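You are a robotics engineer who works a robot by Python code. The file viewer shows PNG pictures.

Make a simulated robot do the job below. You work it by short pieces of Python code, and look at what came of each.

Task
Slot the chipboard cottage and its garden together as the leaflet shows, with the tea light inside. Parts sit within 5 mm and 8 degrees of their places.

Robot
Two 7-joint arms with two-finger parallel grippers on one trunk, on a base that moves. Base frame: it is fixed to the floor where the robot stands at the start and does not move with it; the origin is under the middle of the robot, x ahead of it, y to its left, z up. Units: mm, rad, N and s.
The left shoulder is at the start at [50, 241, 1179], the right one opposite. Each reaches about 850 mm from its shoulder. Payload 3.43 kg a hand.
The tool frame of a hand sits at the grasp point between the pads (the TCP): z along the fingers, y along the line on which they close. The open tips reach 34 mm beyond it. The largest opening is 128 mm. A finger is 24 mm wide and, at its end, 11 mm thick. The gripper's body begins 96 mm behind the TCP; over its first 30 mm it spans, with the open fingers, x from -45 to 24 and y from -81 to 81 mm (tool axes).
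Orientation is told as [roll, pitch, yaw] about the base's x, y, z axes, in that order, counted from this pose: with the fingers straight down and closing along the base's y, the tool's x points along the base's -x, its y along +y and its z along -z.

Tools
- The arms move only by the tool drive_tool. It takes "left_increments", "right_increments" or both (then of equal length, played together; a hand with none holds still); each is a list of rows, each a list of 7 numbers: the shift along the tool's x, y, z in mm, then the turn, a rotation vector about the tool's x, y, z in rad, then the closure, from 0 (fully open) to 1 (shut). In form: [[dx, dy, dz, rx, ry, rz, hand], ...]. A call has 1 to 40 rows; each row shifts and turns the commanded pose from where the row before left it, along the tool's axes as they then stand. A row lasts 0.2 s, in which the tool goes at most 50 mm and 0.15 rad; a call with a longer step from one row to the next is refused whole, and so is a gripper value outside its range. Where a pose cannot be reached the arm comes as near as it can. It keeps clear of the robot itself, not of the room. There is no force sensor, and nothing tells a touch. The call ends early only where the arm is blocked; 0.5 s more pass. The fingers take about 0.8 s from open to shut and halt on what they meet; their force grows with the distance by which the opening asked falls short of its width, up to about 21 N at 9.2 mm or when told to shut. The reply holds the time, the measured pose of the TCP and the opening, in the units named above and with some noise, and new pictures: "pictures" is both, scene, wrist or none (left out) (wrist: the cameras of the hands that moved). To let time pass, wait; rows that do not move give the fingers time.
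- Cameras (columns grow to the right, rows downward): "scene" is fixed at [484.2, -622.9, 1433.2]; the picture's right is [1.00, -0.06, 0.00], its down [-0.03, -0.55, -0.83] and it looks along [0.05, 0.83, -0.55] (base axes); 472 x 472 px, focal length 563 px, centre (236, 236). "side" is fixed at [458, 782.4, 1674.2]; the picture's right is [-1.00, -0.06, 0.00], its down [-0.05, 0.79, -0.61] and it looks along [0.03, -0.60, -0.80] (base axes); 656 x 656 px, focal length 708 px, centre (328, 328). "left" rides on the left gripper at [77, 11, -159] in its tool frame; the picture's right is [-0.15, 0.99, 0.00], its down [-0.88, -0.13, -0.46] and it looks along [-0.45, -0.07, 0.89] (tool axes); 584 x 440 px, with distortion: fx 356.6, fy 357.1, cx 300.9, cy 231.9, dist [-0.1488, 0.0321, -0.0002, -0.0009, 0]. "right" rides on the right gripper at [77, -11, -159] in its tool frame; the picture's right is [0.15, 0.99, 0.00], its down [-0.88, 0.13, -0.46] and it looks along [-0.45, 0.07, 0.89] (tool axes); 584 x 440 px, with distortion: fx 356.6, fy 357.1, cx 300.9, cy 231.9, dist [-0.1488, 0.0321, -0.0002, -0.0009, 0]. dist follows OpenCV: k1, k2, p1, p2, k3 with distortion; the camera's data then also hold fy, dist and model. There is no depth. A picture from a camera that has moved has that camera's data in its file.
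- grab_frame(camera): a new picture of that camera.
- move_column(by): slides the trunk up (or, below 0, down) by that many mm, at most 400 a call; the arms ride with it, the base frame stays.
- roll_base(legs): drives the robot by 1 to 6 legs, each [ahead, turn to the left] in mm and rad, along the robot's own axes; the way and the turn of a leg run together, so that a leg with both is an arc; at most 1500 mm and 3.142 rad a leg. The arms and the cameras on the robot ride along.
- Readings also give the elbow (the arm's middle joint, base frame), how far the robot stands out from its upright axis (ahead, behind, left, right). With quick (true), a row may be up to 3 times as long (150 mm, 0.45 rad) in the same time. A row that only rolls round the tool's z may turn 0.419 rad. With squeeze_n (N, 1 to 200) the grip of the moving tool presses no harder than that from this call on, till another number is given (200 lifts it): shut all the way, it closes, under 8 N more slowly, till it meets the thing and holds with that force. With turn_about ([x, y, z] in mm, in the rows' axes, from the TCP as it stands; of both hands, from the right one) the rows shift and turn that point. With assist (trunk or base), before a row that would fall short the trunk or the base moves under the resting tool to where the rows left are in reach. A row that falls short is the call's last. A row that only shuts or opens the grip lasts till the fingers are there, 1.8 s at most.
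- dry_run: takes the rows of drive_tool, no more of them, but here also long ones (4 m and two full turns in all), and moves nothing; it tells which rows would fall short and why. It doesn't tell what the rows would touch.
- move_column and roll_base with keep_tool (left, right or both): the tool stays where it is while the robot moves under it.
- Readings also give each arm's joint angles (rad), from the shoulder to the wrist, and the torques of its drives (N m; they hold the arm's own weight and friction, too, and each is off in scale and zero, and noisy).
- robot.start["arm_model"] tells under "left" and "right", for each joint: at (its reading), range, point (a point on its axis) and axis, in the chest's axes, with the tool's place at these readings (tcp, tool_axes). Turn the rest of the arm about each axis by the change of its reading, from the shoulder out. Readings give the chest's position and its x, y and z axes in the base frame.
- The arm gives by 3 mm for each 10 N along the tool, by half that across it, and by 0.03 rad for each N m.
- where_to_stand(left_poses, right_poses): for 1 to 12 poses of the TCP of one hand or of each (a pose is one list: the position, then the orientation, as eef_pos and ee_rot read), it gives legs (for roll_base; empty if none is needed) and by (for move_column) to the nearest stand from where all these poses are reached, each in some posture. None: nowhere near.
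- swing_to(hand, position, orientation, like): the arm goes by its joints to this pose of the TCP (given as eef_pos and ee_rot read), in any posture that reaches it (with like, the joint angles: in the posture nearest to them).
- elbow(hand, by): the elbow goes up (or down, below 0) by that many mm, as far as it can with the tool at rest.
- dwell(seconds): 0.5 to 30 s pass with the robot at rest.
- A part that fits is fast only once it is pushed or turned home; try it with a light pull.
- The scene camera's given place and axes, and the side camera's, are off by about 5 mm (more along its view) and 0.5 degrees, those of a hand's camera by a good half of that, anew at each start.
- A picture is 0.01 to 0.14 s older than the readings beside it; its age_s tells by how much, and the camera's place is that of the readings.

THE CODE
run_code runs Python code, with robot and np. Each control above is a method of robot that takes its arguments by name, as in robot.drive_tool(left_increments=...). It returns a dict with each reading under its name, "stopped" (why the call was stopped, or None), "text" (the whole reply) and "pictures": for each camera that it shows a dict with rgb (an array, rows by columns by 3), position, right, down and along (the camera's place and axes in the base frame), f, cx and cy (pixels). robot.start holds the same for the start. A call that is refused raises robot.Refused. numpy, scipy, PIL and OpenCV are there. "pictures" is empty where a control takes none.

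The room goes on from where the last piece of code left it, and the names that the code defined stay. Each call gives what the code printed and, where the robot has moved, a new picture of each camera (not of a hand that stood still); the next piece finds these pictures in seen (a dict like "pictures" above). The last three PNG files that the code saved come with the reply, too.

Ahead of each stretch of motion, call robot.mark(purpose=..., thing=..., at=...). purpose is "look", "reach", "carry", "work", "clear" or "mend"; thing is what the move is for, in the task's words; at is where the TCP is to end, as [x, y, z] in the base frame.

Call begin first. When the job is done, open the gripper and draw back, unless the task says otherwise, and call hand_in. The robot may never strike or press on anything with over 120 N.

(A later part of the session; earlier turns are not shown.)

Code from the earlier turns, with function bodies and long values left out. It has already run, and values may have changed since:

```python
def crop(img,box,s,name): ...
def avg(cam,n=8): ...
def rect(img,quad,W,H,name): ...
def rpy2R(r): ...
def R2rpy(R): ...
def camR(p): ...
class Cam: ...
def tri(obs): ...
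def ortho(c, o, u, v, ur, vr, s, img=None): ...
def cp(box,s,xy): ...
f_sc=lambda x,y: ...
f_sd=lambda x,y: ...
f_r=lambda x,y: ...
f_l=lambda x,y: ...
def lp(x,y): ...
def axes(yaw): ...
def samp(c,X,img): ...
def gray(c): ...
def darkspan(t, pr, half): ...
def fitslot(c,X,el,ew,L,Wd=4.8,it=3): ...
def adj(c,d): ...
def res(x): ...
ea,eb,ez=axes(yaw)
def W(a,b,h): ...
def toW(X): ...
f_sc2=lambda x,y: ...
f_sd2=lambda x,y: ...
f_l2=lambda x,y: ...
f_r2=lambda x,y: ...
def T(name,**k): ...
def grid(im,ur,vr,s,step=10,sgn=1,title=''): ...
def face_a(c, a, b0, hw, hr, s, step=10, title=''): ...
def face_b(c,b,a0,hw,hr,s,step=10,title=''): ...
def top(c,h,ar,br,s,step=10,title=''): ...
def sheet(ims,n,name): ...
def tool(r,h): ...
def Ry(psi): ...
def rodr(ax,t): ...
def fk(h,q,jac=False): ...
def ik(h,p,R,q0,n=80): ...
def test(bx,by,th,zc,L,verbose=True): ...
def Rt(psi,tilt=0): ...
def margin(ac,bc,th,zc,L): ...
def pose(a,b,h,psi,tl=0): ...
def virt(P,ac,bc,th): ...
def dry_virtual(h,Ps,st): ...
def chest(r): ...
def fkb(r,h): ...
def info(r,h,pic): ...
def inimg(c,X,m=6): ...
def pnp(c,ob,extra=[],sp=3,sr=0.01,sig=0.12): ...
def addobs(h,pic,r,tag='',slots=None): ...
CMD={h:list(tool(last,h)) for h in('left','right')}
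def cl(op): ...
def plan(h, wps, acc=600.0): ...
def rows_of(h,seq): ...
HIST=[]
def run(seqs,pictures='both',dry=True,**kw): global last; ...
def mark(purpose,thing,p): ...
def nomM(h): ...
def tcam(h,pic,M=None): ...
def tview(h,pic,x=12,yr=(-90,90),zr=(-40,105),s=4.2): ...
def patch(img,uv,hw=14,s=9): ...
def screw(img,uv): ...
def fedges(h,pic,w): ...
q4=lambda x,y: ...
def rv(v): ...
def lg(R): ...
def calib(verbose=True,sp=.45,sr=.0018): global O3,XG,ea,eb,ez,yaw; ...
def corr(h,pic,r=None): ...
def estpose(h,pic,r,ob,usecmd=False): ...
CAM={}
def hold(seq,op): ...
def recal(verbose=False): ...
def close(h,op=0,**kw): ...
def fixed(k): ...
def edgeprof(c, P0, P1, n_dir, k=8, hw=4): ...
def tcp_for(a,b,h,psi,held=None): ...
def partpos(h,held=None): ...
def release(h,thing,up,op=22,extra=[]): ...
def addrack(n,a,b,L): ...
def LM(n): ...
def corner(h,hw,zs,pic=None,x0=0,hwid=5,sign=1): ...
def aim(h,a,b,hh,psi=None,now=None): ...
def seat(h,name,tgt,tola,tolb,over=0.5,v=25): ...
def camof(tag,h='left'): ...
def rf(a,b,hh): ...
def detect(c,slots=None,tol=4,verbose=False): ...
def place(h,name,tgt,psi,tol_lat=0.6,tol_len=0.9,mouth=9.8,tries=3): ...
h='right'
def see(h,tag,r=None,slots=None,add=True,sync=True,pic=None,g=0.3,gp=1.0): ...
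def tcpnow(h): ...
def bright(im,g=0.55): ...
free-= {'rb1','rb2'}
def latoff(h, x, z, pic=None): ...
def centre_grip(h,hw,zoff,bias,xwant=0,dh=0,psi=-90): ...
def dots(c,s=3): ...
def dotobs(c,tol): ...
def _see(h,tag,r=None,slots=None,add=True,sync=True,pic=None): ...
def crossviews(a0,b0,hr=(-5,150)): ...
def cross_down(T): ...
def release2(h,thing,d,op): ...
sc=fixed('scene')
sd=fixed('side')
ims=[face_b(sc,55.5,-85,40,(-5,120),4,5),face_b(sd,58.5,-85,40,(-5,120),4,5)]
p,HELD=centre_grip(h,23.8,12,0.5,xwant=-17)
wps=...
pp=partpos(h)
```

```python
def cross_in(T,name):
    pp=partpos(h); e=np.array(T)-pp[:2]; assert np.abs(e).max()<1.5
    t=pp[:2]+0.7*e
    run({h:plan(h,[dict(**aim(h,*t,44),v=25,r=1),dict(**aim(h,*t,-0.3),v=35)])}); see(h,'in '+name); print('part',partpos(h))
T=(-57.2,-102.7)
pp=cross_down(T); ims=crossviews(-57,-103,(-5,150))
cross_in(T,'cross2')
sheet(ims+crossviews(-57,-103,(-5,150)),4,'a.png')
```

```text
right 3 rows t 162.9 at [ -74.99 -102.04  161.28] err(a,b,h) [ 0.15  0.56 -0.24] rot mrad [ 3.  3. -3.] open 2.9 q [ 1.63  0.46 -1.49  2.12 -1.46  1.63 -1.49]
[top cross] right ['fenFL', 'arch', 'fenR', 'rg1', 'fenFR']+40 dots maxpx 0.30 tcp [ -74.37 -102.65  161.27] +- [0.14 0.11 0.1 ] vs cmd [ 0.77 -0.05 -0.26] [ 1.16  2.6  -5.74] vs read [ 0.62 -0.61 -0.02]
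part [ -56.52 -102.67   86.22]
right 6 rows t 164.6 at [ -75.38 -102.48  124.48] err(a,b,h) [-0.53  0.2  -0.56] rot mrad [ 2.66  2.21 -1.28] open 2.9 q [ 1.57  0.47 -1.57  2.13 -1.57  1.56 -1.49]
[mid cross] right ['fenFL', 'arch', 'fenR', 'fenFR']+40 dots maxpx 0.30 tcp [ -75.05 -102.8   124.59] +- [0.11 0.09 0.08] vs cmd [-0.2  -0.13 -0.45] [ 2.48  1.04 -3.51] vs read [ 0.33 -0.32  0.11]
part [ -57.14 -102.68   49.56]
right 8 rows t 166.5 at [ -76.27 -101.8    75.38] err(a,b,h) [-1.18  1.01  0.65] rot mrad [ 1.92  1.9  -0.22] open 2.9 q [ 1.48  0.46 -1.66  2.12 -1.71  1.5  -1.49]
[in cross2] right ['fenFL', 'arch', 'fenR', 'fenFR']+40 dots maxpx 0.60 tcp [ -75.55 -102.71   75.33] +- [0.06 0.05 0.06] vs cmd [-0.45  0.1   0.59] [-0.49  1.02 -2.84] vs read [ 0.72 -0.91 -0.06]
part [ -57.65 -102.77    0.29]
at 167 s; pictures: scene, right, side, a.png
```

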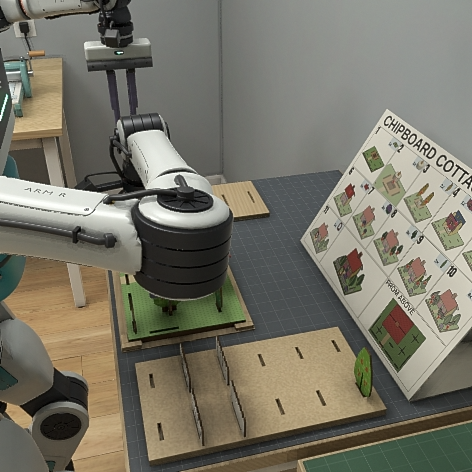

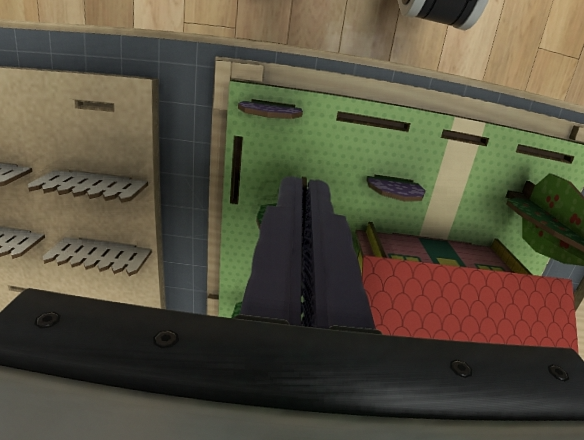

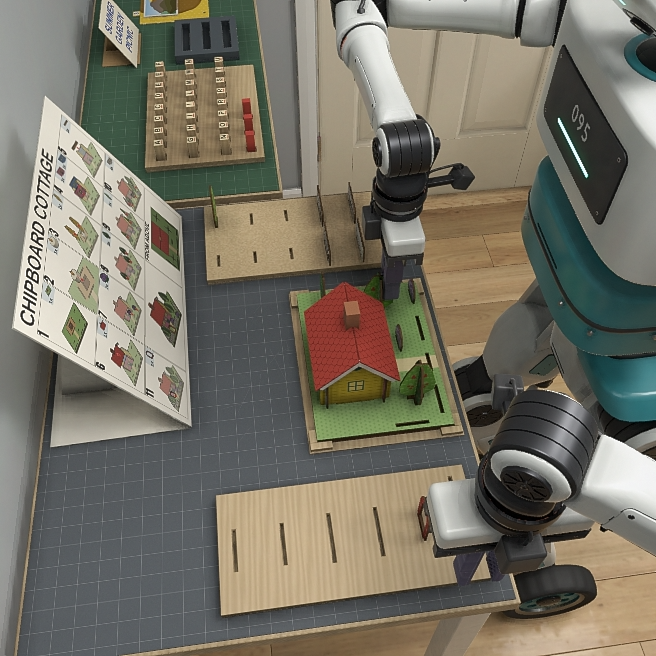

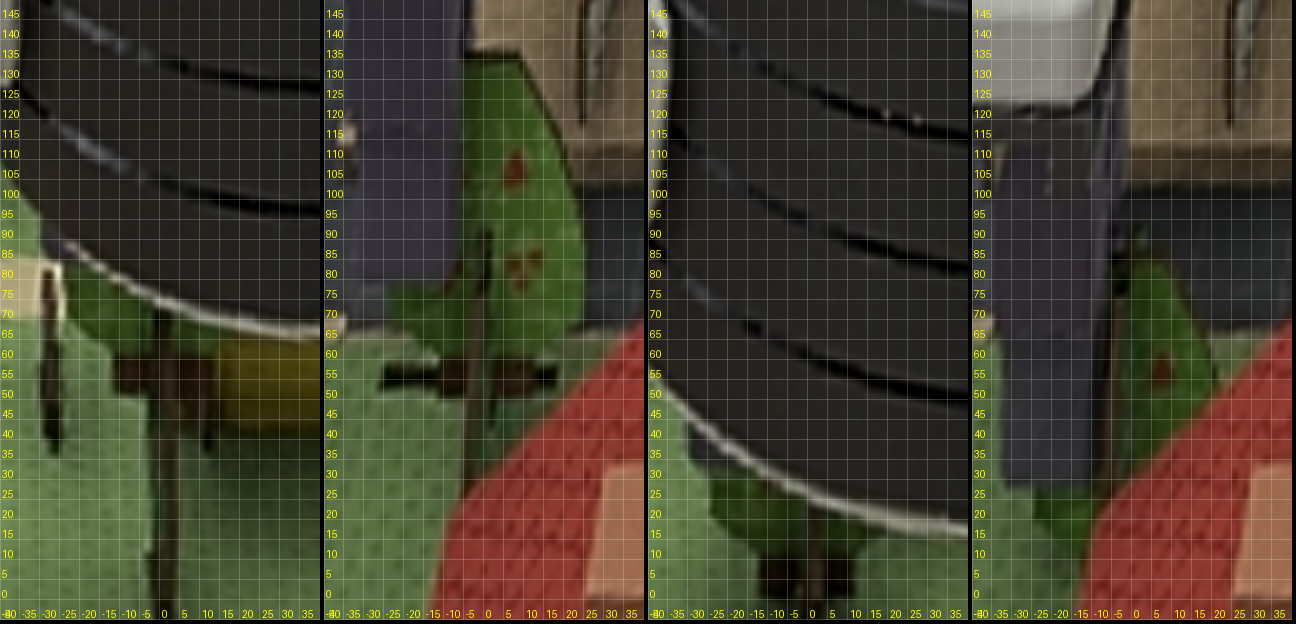

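```python
release2(h,'tree cross piece',58*ez-3*ea,18)
c=see(h,'clear cross2',gp=0.3)
mark('reach','tree cross piece',W(180,-318,67))
run({h:plan(h,[dict(p=W(-20,-175,152),R=Rt(-25),op=22,r=50),dict(p=W(180,-318,155),R=Rt(-90),r=38),dict(p=W(179.5,-318.3,68),v=140)])})
c=see(h,'at cross3')
p,HELD=centre_grip(h,23.8,12,0.5,xwant=-17); HELD[2]+=8
mark('carry','tree cross piece',tcp_for(23,-114.6,0,0))
wps=[dict(p=W(p[0],p[1],p[2]+95),r=50,v=170),dict(p=tcp_for(20,-134,108,0),R=Rt(0),r=14),dict(p=tcp_for(22,-119,94,0),v=70)]
run({h:plan(h,wps)})
c=see(h,'hover cross3'); pp=partpos(h); print(pp,corner(h,23.8,HELD[2]-20,x0=HELD[0]))
sheet(crossviews(23,-115,(60,185)),4,'a.png')
```

```text
right 5 rows t 168.3 at [ -79.66 -101.97  132.98] err(a,b,h) [-1.12  0.74 -0.34] rot mrad [2.06 0.59 0.63] open 18.4 q [ 1.58  0.46 -1.55  2.15 -1.55  1.58 -1.47]
[clear cross2] right ['fenFL', 'arch', 'fenR', 'fenFR']+40 dots maxpx 0.37 tcp [ -79.83 -102.2   132.73] +- [0.12 0.1  0.11] vs cmd [-1.29  0.51 -0.59] [-0.39 -0.38 -1.86] vs read [-0.17 -0.23 -0.25]
right 16 rows t 171.9 at [ 180.59 -317.81   68.98] err(a,b,h) [1.09 0.49 0.98] rot mrad [-0.   1.   4.8] open 22.4 q [ 1.49  0.6  -1.6   1.11 -1.6   1.47 -1.08]
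[at cross3] right []+0 dots maxpx 0.00 tcp [ 180.75 -317.81   69.09] +- [0.47 0.42 0.45] vs cmd [1.25 0.49 1.09] [0.32 0.56 3.5 ] vs read [ 0.16 -0.    0.11]
part in tool -16.7 -1.4300000000000002
right 2 rows t 172.7 at [ 179.74 -317.95   69.78] err(a,b,h) [ 0.28 -0.41  0.69] rot mrad [-0.   1.   4.8] open 2.4 q [ 1.49  0.61 -1.6   1.12 -1.6   1.47 -1.07]
[grip] right []+0 dots maxpx 0.00 tcp [ 179.83 -317.76   69.7 ] +- [0.42 0.44 0.42] vs cmd [ 0.37 -0.22  0.61] [-0.08  1.19  3.54] vs read [ 0.08  0.19 -0.08]
held [-17.9   0.   72.7] band (0.62, 3.25)
right 17 rows t 176.6 at [   2.13 -119.36  172.38] err(a,b,h) [-1.97 -0.36 -2.32] rot mrad [ 1.01 -4.    3.01] open 2.4 q [ 1.62  0.48 -1.49  1.88 -1.5   1.65 -1.76]
[hover cross3] right ['fenFL', 'arch', 'fenR', 'fenFR']+40 dots maxpx 0.36 tcp [   1.82 -118.21  172.05] +- [0.19 0.19 0.12] vs cmd [-2.28  0.79 -2.65] [-0.99 -0.88 -0.61] vs read [-0.31  1.15 -0.34]
[  19.8  -118.3    91.36] (-17.65, 15)
at 177 s; pictures: scene, right, side, a.png
```

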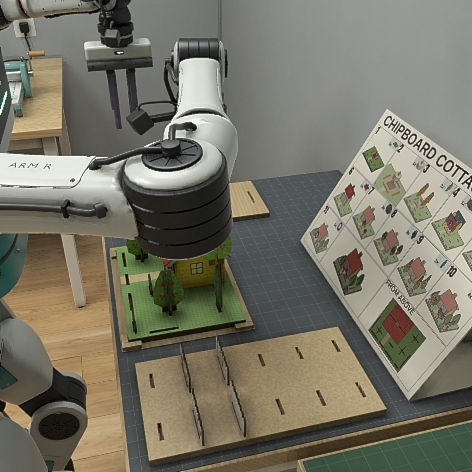

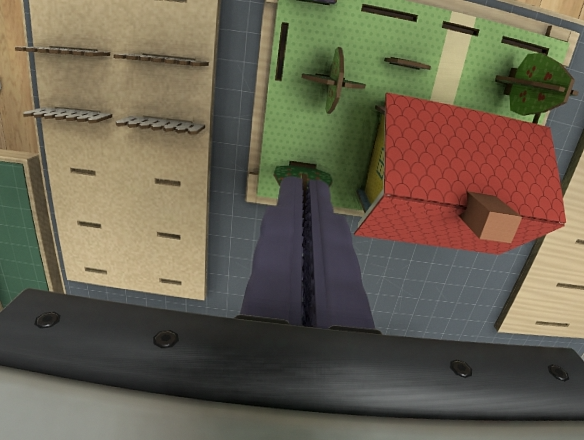

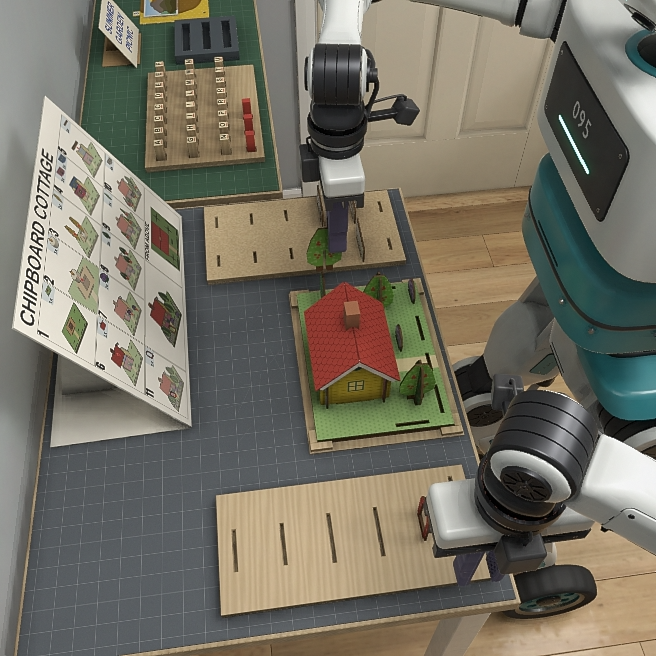

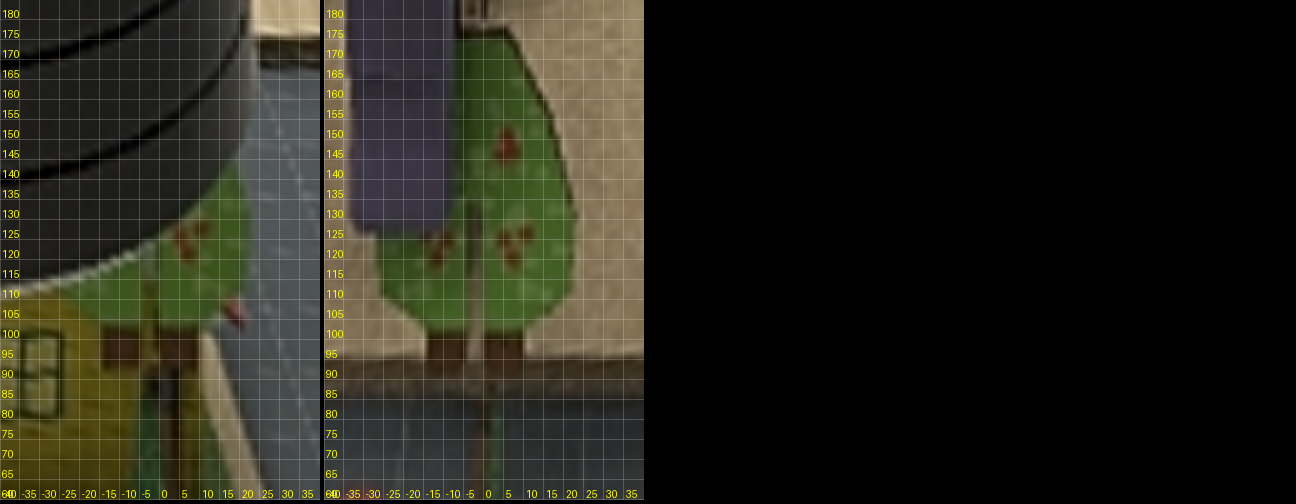

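```python
HELD[0]-=0.4
T=(23,-114.6)
pp=cross_down(T); ims=crossviews(23,-115,(-5,150))
cross_in(T,'cross3')
sheet(ims+crossviews(23,-115,(-5,150)),4,'a.png')
```

```text
right 2 rows t 177.5 at [   5.33 -115.39  167.68] err(a,b,h) [ 0.68 -0.85  0.49] rot mrad [ 1.   -4.    1.01] open 2.4 q [ 1.61  0.47 -1.5   1.87 -1.51  1.64 -1.76]
[top cross] right ['fenFL', 'rg2', 'arch', 'fenR']+40 dots maxpx 0.36 tcp [   5.01 -114.83  167.43] +- [0.16 0.13 0.12] vs cmd [ 0.36 -0.3   0.24] [ 0.68 -4.45  0.73] vs read [-0.32  0.56 -0.26]
part [  23.67 -114.76   86.81]
right 6 rows t 179.1 at [   5.6  -114.52  131.68] err(a,b,h) [1.05 0.2  1.06] rot mrad [ 1.8  -2.66  2.79] open 2.4 q [ 1.55  0.47 -1.54  1.88 -1.58  1.59 -1.76]
[mid cross] right ['arch', 'fenR']+40 dots maxpx 0.41 tcp [   4.66 -115.01  131.78] +- [0.15 0.15 0.1 ] vs cmd [ 0.12 -0.29  1.16] [-0.48 -4.    0.9 ] vs read [-0.93 -0.49  0.1 ]
part [  23.39 -115.01   51.18]
right 9 rows t 181.2 at [   3.54 -112.5    81.78] err(a,b,h) [-0.85  2.22  1.48] rot mrad [-1.06 -2.47  0.51] open 2.4 q [ 1.47  0.47 -1.61  1.86 -1.69  1.51 -1.76]
[in cross3] right ['arch']+40 dots maxpx 0.54 tcp [   4.1  -113.51   82.07] +- [0.08 0.07 0.08] vs cmd [-0.29  1.21  1.77] [-2.23 -3.78 -1.28] vs read [ 0.56 -1.01  0.28]
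part [  22.91 -113.7     1.48]
at 181 s; pictures: scene, right, side, a.png
```

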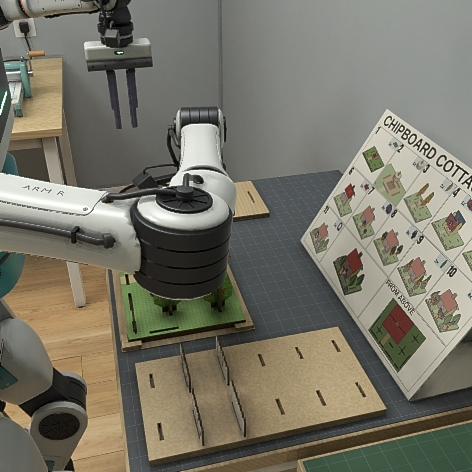

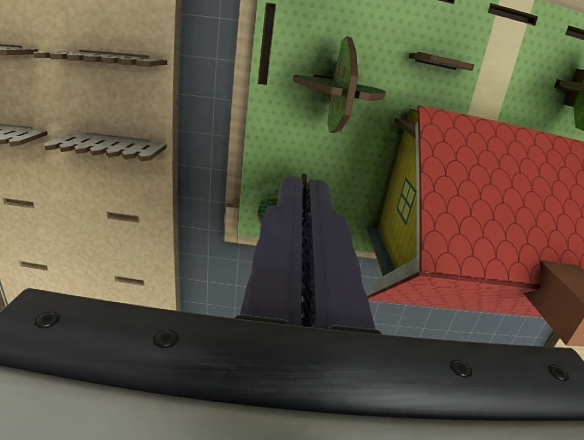

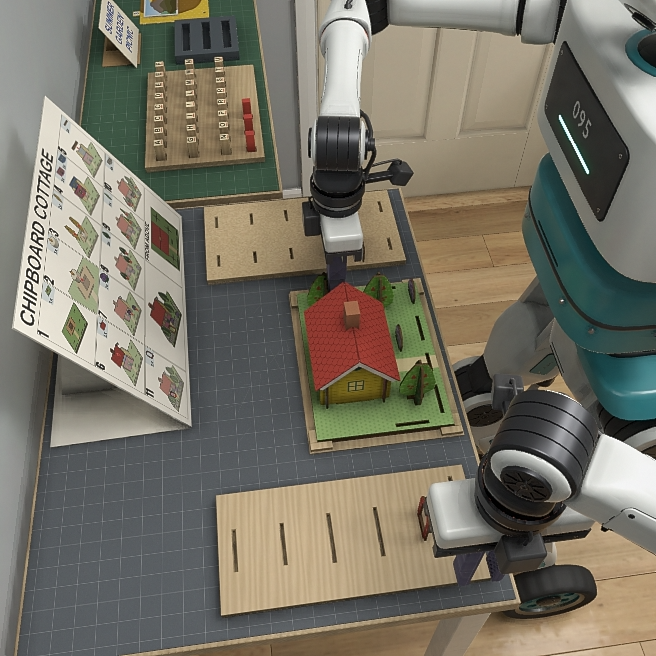

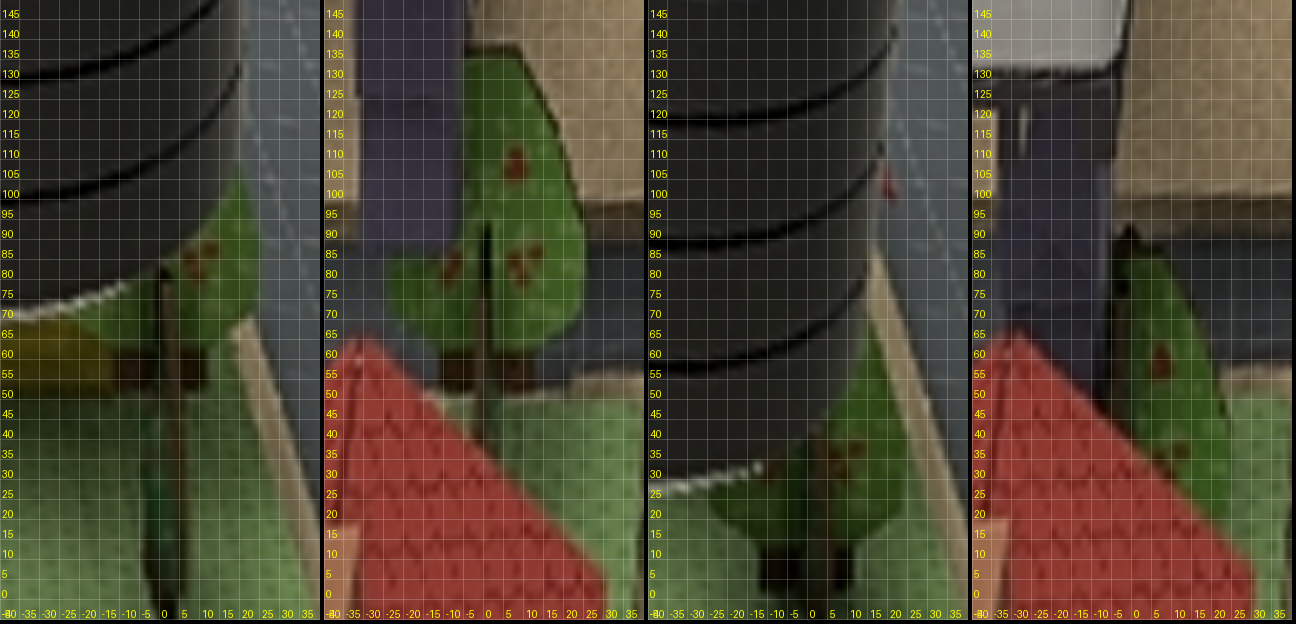

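```python
release2(h,'tree cross piece',54*ez-3*ea,18)
c=see(h,'clear cross3',gp=0.3)
mark('reach','fence',W(0,-252,43))
run({h:plan(h,[dict(p=W(0,-175,140),R=Rt(-40),op=22,r=30),dict(p=W(0,-252,105),R=Rt(-90),r=25),dict(p=W(-0.3,-252,43),v=130)])})
c=see(h,'at fence1'); p=tcpnow(h); x=corner(h,36,p[2]+3,x0=7); print(x,latoff(h,34.5+x[0],p[2]+3))
sc=fixed('scene'); sd=fixed('side')
sheet([top(c,-3,(-70,70),(-300,-195),4,5),face_b(sd,-113,23,40,(20,120),4,5),face_b(sd,-101,-57,40,(20,120),4,5)],3,'a.png')
```

```text
right 5 rows t 183.0 at [   1.77 -114.3   134.58] err(a,b,h) [ 0.67 -0.79 -1.48] rot mrad [ 1.61 -0.33  0.9 ] open 18.3 q [ 1.57  0.47 -1.55  1.89 -1.56  1.58 -1.75]
[clear cross3] right ['fenFL', 'arch', 'fenR']+40 dots maxpx 0.33 tcp [   1.66 -113.99  132.98] +- [0.17 0.13 0.11] vs cmd [ 0.56 -0.48 -3.09] [ 0.22 -2.42 -0.6 ] vs read [-0.11  0.31 -1.6 ]
right 16 rows t 186.6 at [  -0.86 -251.73   42.28] err(a,b,h) [-0.56  0.27 -0.72] rot mrad [2.99 5.01 5.81] open 22.3 q [ 1.38  0.88 -1.64  1.99 -1.77  1.43 -0.47]
[at fence1] right []+0 dots maxpx 0.00 tcp [  -0.72 -251.73   42.37] +- [0.42 0.41 0.42] vs cmd [-0.42  0.27 -0.63] [2.18 3.95 5.61] vs read [0.14 0.01 0.08]
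(6.05, 59) (1.7, 3.4)
at 187 s; pictures: scene, right, side, a.png
```

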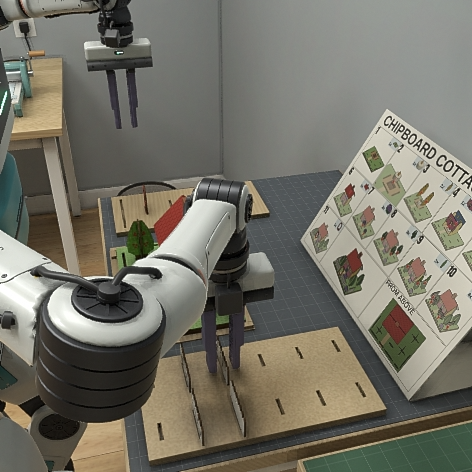

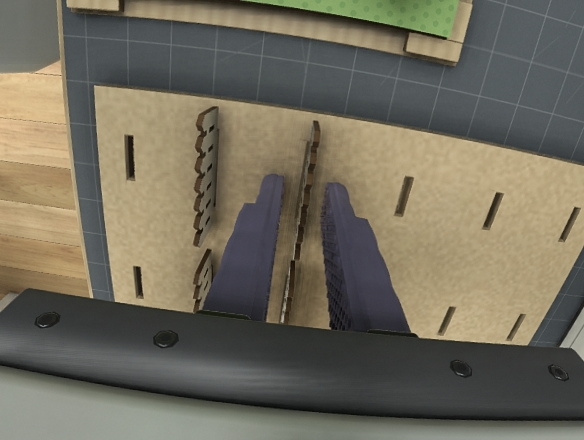

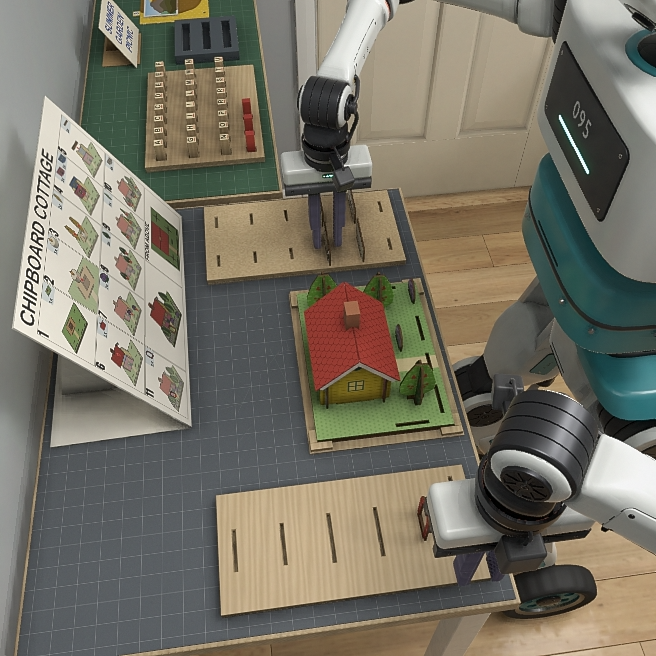

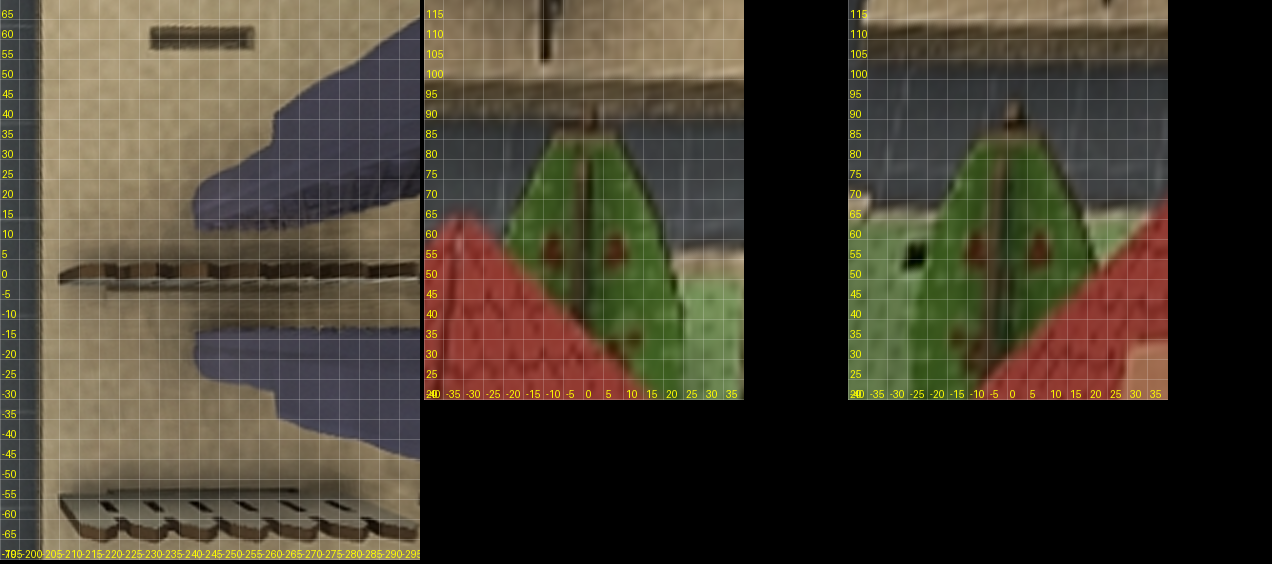

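```python
p,HELD=centre_grip(h,36,0,0.4,xwant=6.5)
mark('carry','fence',tcp_for(-73,97,0,0))
wps=[dict(p=W(p[0],p[1],p[2]+85),r=45,v=170),dict(p=tcp_for(-105,-110,116,-48),R=Rt(-48),r=70),dict(p=tcp_for(-78,103,112,0),R=Rt(0),r=28),dict(p=tcp_for(-73.5,103,45,0),r=10,v=150),dict(p=tcp_for(-73.5,100.5,17,0),v=80)]
run({h:plan(h,wps)})
c=see(h,'hover fenL'); pp=partpos(h); print(pp,corner(h,36,HELD[2],x0=HELD[0]))
sd=fixed('side')
sheet([top(c,0,(-135,-30),(40,130),5,5),face_b(sd,pp[1]+1.5,-73,50,(-10,80),5,5)],2,'a.png')
```

```text
part in tool 6.05 1.2999999999999998
right 2 rows t 187.3 at [  -0.05 -252.29   42.68] err(a,b,h) [-0.5  -0.16  0.32] rot mrad [ 2.01  3.   -4.2 ] open 2.1 q [ 1.38  0.88 -1.63  1.99 -1.76  1.43 -0.47]
[grip] right []+0 dots maxpx 0.00 tcp [   0.09 -252.44   42.57] +- [0.43 0.43 0.42] vs cmd [-0.35 -0.31  0.2 ] [ 1.21  3.18 -3.04] vs read [ 0.15 -0.15 -0.12]
held [ 6.3   0.   45.57] band (0.6, 3.5)
right 19 rows t 191.6 at [-66.65 101.28  61.68] err(a,b,h) [ 0.55  0.78 -0.88] rot mrad [-3.    4.   -1.99] open 2.1 q [ 1.46 -0.21 -1.69  1.46 -1.67  1.47 -1.47]
[hover fenL] right ['rw1', 'fenFL', 'arch', 'fenFR']+40 dots maxpx 0.69 tcp [-66.66 100.68  61.99] +- [0.06 0.04 0.1 ] vs cmd [ 0.54  0.18 -0.58] [-2.6   5.61 -4.96] vs read [-0.01 -0.6   0.31]
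[-73.21 100.59  16.46] (6.45, 111)
at 192 s; pictures: scene, right, side, a.png
```

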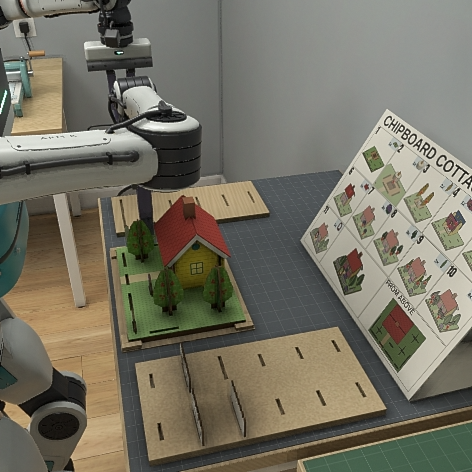

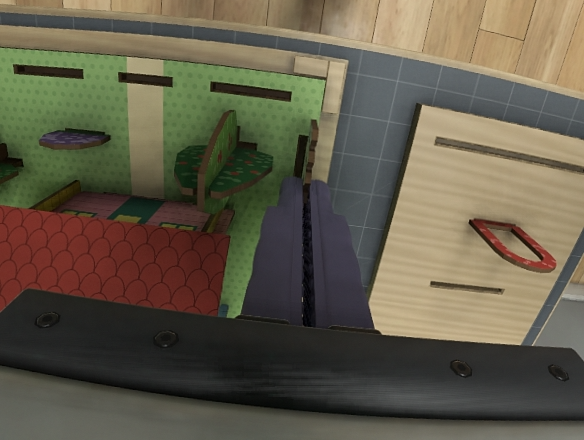

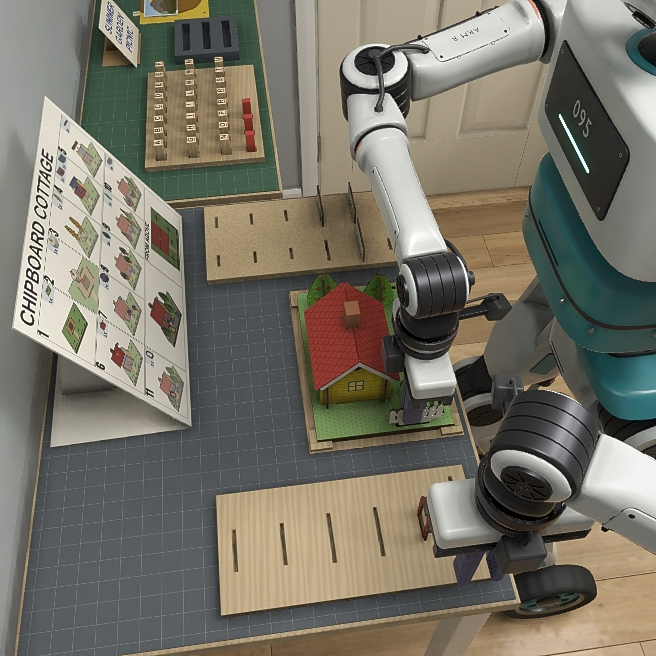

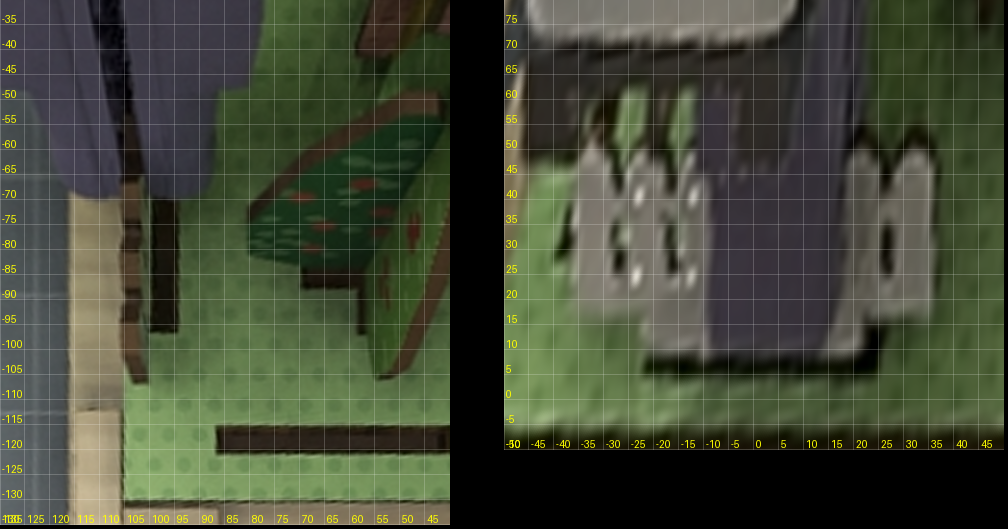

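```python
ok=place(h,'fenL',(-73,97),0)
assert ok
A_=top(CAM[h],0,(-135,-30),(40,130),4,5)
release2(h,'fence',92*ez+1*eb,12)
c=see(h,'clear fenL',gp=0.3); B_=top(c,0,(-135,-30),(40,130),4,5)
mark('reach','fence',W(-55,-231,43))
run({h:plan(h,[dict(p=W(-100,70,142),R=Rt(-8),op=12,r=18),dict(p=W(-95,-130,145),R=Rt(-58),op=22,r=50),dict(p=W(-55,-231,125),R=Rt(-90),r=32),dict(p=W(-55,-231,43),v=130)])})
c=see(h,'at fence2'); p=tcpnow(h); x=corner(h,36,p[2]+3,x0=-14); print(x,latoff(h,34.5+x[0],p[2]+3))
sheet([A_,B_,top(c,-3,(-120,10),(-300,-195),4,5)],3,'a.png')
```

```text
right 2 rows t 192.3 at [-65.82  94.92  54.98] err(a,b,h) [ 0.7  -2.15 -0.36] rot mrad [-3.    4.   -1.99] open 2.1 q [ 1.45 -0.2  -1.7   1.48 -1.68  1.46 -1.47]
[mouth fenL 0] right ['rw1', 'fenFL', 'arch', 'fenFR']+40 dots maxpx 0.64 tcp [-66.58  95.75  55.57] +- [0.06 0.04 0.1 ] vs cmd [-0.06 -1.31  0.23] [-2.92  4.91 -5.76] vs read [-0.76  0.84  0.59]
part [-73.11  95.66  10.03]
NOT LINED UP
right 1 rows t 192.9 at [-66.62  98.22  54.18] err(a,b,h) [-0.03  1.26 -0.79] rot mrad [-5.11 -5.48  7.73] open 2.1 q [ 1.45 -0.21 -1.7   1.47 -1.68  1.46 -1.47]
[mouth fenL 1] right ['rw1', 'fenFL', 'arch']+40 dots maxpx 0.64 tcp [-66.76  97.56  54.01] +- [0.05 0.03 0.07] vs cmd [-0.18  0.6  -0.96] [-5.55 -4.67  4.83] vs read [-0.14 -0.66 -0.18]
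part [-72.91  97.25   8.42]
right 2 rows t 193.6 at [-64.56  96.2   45.78] err(a,b,h) [ 2.2  -1.36  0.7 ] rot mrad [-4.45 -3.08  5.28] open 2.1 q [ 1.43 -0.21 -1.72  1.46 -1.7   1.45 -1.48]
[in fenL] right ['rw1', 'fenFL', 'arch']+40 dots maxpx 0.60 tcp [-65.83  97.47  45.84] +- [0.04 0.03 0.09] vs cmd [ 0.93 -0.09  0.76] [-6.68 -3.04  2.13] vs read [-1.27  1.27  0.06]
seated at [-71.99  97.04   0.26]
right 5 rows t 195.2 at [-66.86  98.57 138.38] err(a,b,h) [-1.03  0.1   0.54] rot mrad [7.54 3.86 3.64] open 11.9 q [ 1.58 -0.2  -1.56  1.5  -1.56  1.58 -1.47]
[clear fenL] right ['rw2', 'rw1', 'fenFL', 'arch', 'fenFR']+40 dots maxpx 0.48 tcp [-66.26  98.15 138.01] +- [0.11 0.08 0.1 ] vs cmd [-0.43 -0.32  0.17] [7.97 2.9  1.55] vs read [ 0.59 -0.42 -0.38]
right 16 rows t 199.0 at [ -53.65 -229.58   43.58] err(a,b,h) [1.35 1.42 0.58] rot mrad [ 4.   -4.    0.79] open 21.9 q [ 1.42  0.9  -1.7   2.2  -1.8   1.42 -0.27]
[at fence2] right ['fenR']+40 dots maxpx 0.55 tcp [ -54.84 -231.29   42.01] +- [0.05 0.06 0.14] vs cmd [ 0.16 -0.29 -0.99] [ 4.43 -3.73 -0.32] vs read [-1.19 -1.71 -1.57]
(-13.95, 104) (-0.83, 3.35)
at 199 s; pictures: scene, right, side, a.png
```

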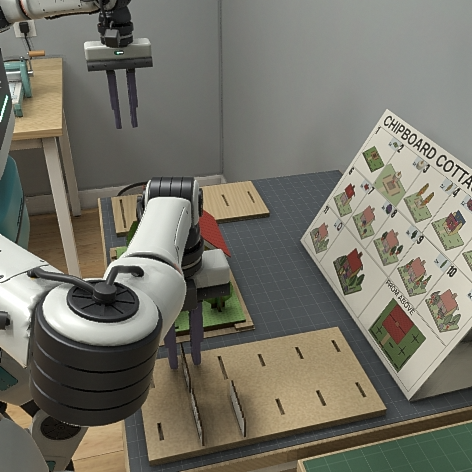

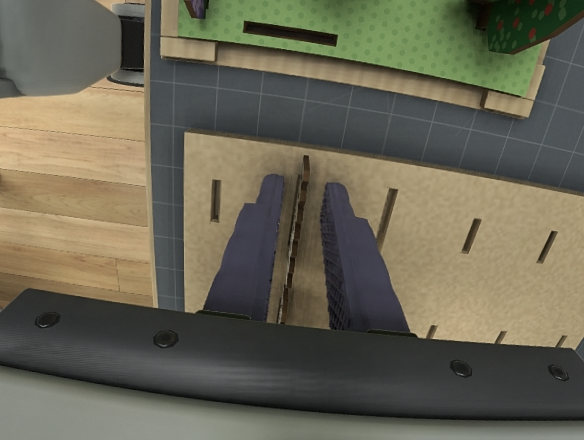

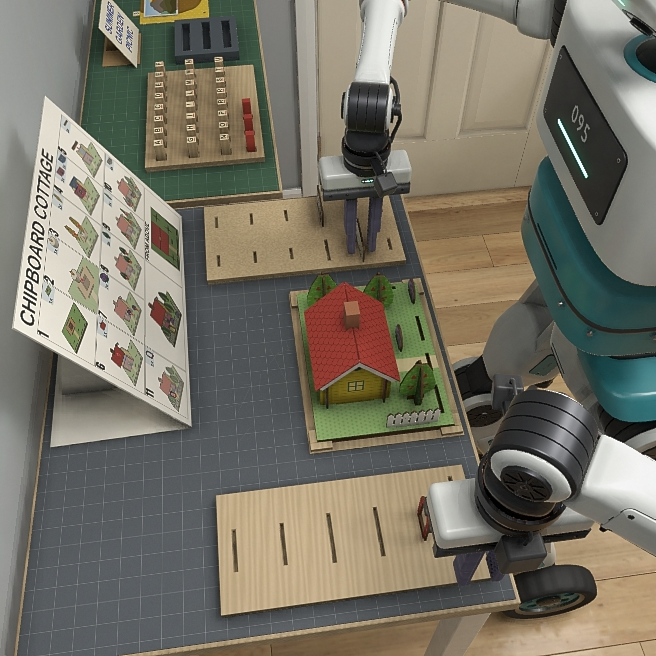

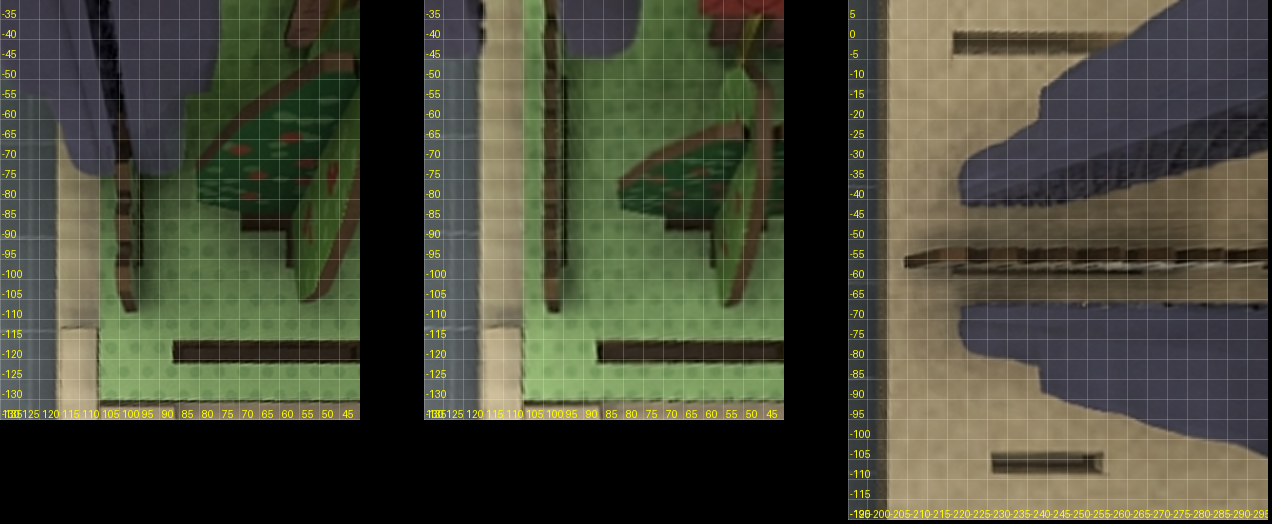

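```python
p,HELD=centre_grip(h,36,0,0.4,xwant=-14)
mark('carry','fence',tcp_for(-118,63,0,-90))
wps=[dict(p=W(p[0],p[1],p[2]+62),r=35,v=170),dict(p=tcp_for(-124,-150,75,-90),R=Rt(-90),r=50),dict(p=tcp_for(-127,64,92,-90),r=26),dict(p=tcp_for(-124,63.5,42,-90),r=10,v=150),dict(p=tcp_for(-121,63,17,-90),v=80)]
run({h:plan(h,wps)})
c=see(h,'hover fenFL'); pp=partpos(h); print(pp,corner(h,36,HELD[2],x0=HELD[0]))
sheet([top(c,0,(-140,-50),(20,130),5,5)],1,'a.png')
```

```text
part in tool -13.95 -1.23
right 2 rows t 199.9 at [ -55.18 -230.1    42.38] err(a,b,h) [0.77 1.15 0.37] rot mrad [ 4.  -2.   0.8] open 2.2 q [ 1.42  0.9  -1.7   2.2  -1.8   1.42 -0.27]
[grip] right ['fenR']+40 dots maxpx 0.48 tcp [ -56.08 -230.73   42.86] +- [0.05 0.06 0.13] vs cmd [-0.13  0.52  0.85] [ 4.66 -1.06 -0.64] vs read [-0.9  -0.63  0.48]
held [-14.85   0.    45.86] band (0.45, 3.2)
right 14 rows t 203.1 at [-122.5    77.91   61.48] err(a,b,h) [-1.5   0.06 -1.38] rot mrad [-2.  -1.  -0.2] open 2.1 q [ 1.46 -0.16 -1.7   1.71 -1.7   1.49  0.3 ]
[hover fenFL] right []+40 dots maxpx 0.45 tcp [-121.91   77.38   61.84] +- [0.05 0.1  0.19] vs cmd [-0.91 -0.47 -1.02] [-3.23  1.81  0.01] vs read [ 0.59 -0.53  0.36]
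[-122.     62.38   16.02] (-14.75, 111)
at 203 s; pictures: scene, right, side, a.png
```

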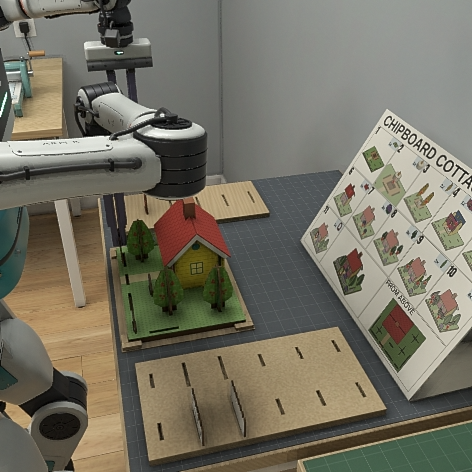

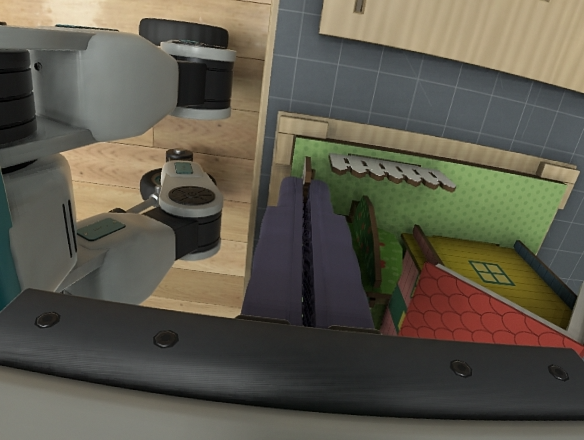

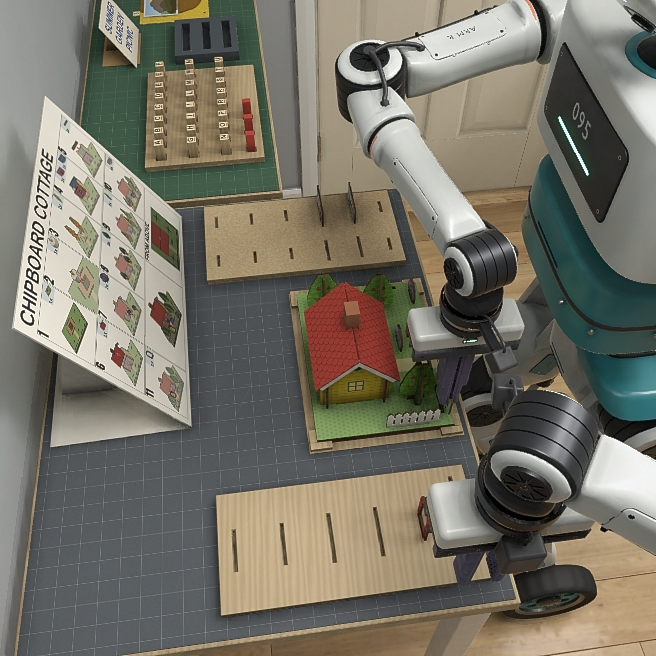

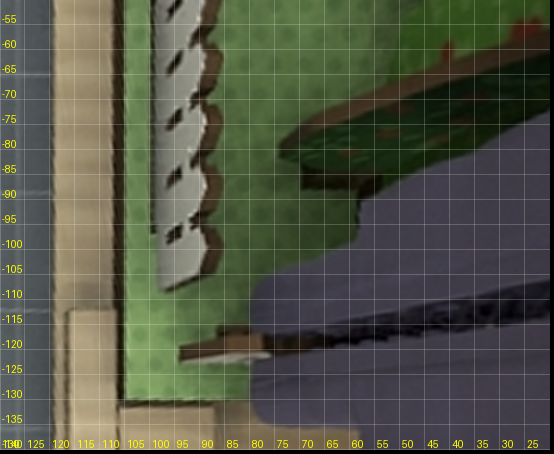

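```python
import inspect
print(h, HELD, partpos(h), tcpnow(h))
print(free)
```

```text
right [-14.85   0.    45.86] [-122.     62.38   16.02] [-121.91   77.38   61.84]
{'rw2', 'rw1', 'fenFL', 'rg2', 'arch', 'fenR', 'rg1', 'rbm', 'fenFR'}
at 203 s; pictures: none, as the robot has not moved
```

```python
mark('carry','fence',tcp_for(-118,63,0,-90))
ok=place(h,'fenFL',(-118,63),-90)
print(ok, partpos(h))
```

```text
right 2 rows t 203.8 at [-117.6    77.99   57.28] err(a,b,h) [0.35 0.04 1.65] rot mrad [-2.   1.  -0.2] open 2.1 q [ 1.45 -0.16 -1.71  1.7  -1.71  1.48  0.28]
[mouth fenFL 0] right []+40 dots maxpx 0.50 tcp [-118.32   77.59   55.88] +- [0.05 0.1  0.17] vs cmd [-0.38 -0.36  0.25] [-2.94  2.05  1.03] vs read [-0.73 -0.4  -1.4 ]
part [-118.4    62.61   10.07]
right 3 rows t 204.7 at [-118.05   77.77   46.08] err(a,b,h) [0.28 0.18 0.77] rot mrad [-0.12 -1.62 -0.51] open 2.1 q [ 1.43 -0.17 -1.73  1.69 -1.72  1.46  0.28]
[in fenFL] right []+40 dots maxpx 0.57 tcp [-118.25   77.66   46.83] +- [0.07 0.11 0.24] vs cmd [0.07 0.07 1.51] [-1.64  1.61  0.21] vs read [-0.21 -0.11  0.74]
seated at [-118.35   62.7     1.  ]
True [-118.35   62.7     1.  ]
at 205 s; pictures: scene, right, side
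```

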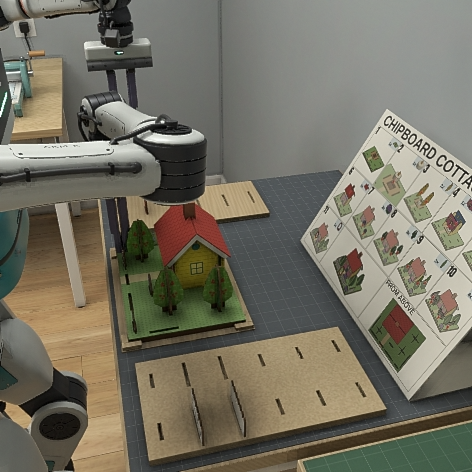

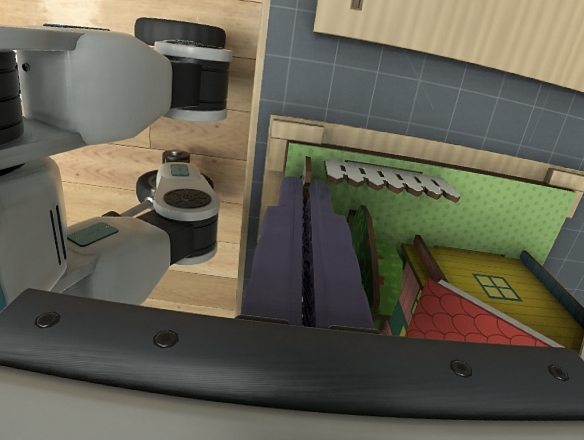

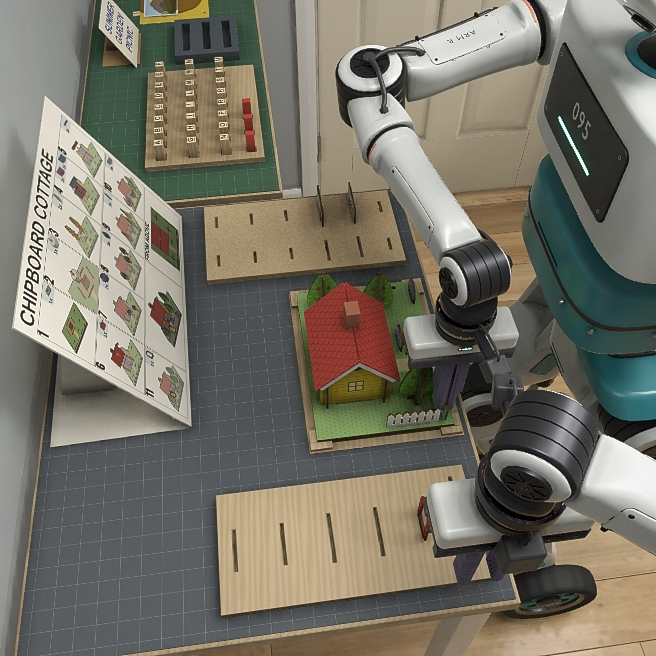

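```python
release2(h,'fence',88*ez-1*ea,12)
see(h,'clear fenFL',gp=0.3)
c=CAM[h]
print(tcpnow(h))
ims=[fixed('side'),fixed('scene')]
print(type(ims[0]))
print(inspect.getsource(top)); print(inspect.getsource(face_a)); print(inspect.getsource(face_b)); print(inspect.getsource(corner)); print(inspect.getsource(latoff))
for x in HIST[-12:]: print(x[0],toW(x[1]),x[3]['t'])
```

```text
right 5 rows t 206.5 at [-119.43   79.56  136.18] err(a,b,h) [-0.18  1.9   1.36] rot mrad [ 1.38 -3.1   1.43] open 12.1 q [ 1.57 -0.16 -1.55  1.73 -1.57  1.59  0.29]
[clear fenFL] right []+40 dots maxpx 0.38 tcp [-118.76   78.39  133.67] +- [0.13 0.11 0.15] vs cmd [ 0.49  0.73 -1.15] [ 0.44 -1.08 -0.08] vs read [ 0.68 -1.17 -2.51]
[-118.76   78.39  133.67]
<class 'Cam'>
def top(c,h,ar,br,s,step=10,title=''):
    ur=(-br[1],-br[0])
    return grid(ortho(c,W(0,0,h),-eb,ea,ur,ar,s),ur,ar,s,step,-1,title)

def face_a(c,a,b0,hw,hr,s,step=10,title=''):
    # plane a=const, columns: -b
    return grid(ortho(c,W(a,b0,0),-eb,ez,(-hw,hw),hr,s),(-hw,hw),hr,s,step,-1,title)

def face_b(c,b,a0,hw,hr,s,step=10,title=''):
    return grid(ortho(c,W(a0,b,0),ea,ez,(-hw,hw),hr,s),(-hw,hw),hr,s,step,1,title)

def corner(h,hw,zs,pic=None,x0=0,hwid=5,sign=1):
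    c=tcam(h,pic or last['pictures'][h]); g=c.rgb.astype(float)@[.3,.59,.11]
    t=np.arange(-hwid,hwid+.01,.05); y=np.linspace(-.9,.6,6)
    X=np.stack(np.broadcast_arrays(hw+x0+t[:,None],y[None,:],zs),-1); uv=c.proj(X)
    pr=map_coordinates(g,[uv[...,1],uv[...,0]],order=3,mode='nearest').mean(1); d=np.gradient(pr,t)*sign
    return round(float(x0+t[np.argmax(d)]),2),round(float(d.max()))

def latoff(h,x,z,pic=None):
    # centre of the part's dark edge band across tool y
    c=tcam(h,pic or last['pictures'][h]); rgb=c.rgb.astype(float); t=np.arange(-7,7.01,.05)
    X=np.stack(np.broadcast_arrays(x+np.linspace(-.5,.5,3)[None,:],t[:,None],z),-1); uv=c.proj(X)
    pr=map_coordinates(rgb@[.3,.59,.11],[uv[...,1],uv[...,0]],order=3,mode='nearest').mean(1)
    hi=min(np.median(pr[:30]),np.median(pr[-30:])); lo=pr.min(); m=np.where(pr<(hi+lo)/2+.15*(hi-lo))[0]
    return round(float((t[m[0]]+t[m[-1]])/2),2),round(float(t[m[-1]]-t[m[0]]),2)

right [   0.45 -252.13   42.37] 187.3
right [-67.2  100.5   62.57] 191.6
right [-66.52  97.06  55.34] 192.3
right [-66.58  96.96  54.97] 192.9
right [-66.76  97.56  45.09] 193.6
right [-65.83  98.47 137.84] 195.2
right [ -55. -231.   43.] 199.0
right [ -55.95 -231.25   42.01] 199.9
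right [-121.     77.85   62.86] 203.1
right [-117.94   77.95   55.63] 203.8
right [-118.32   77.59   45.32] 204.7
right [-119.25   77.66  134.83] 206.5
at 206 s; pictures: scene, right, side
```

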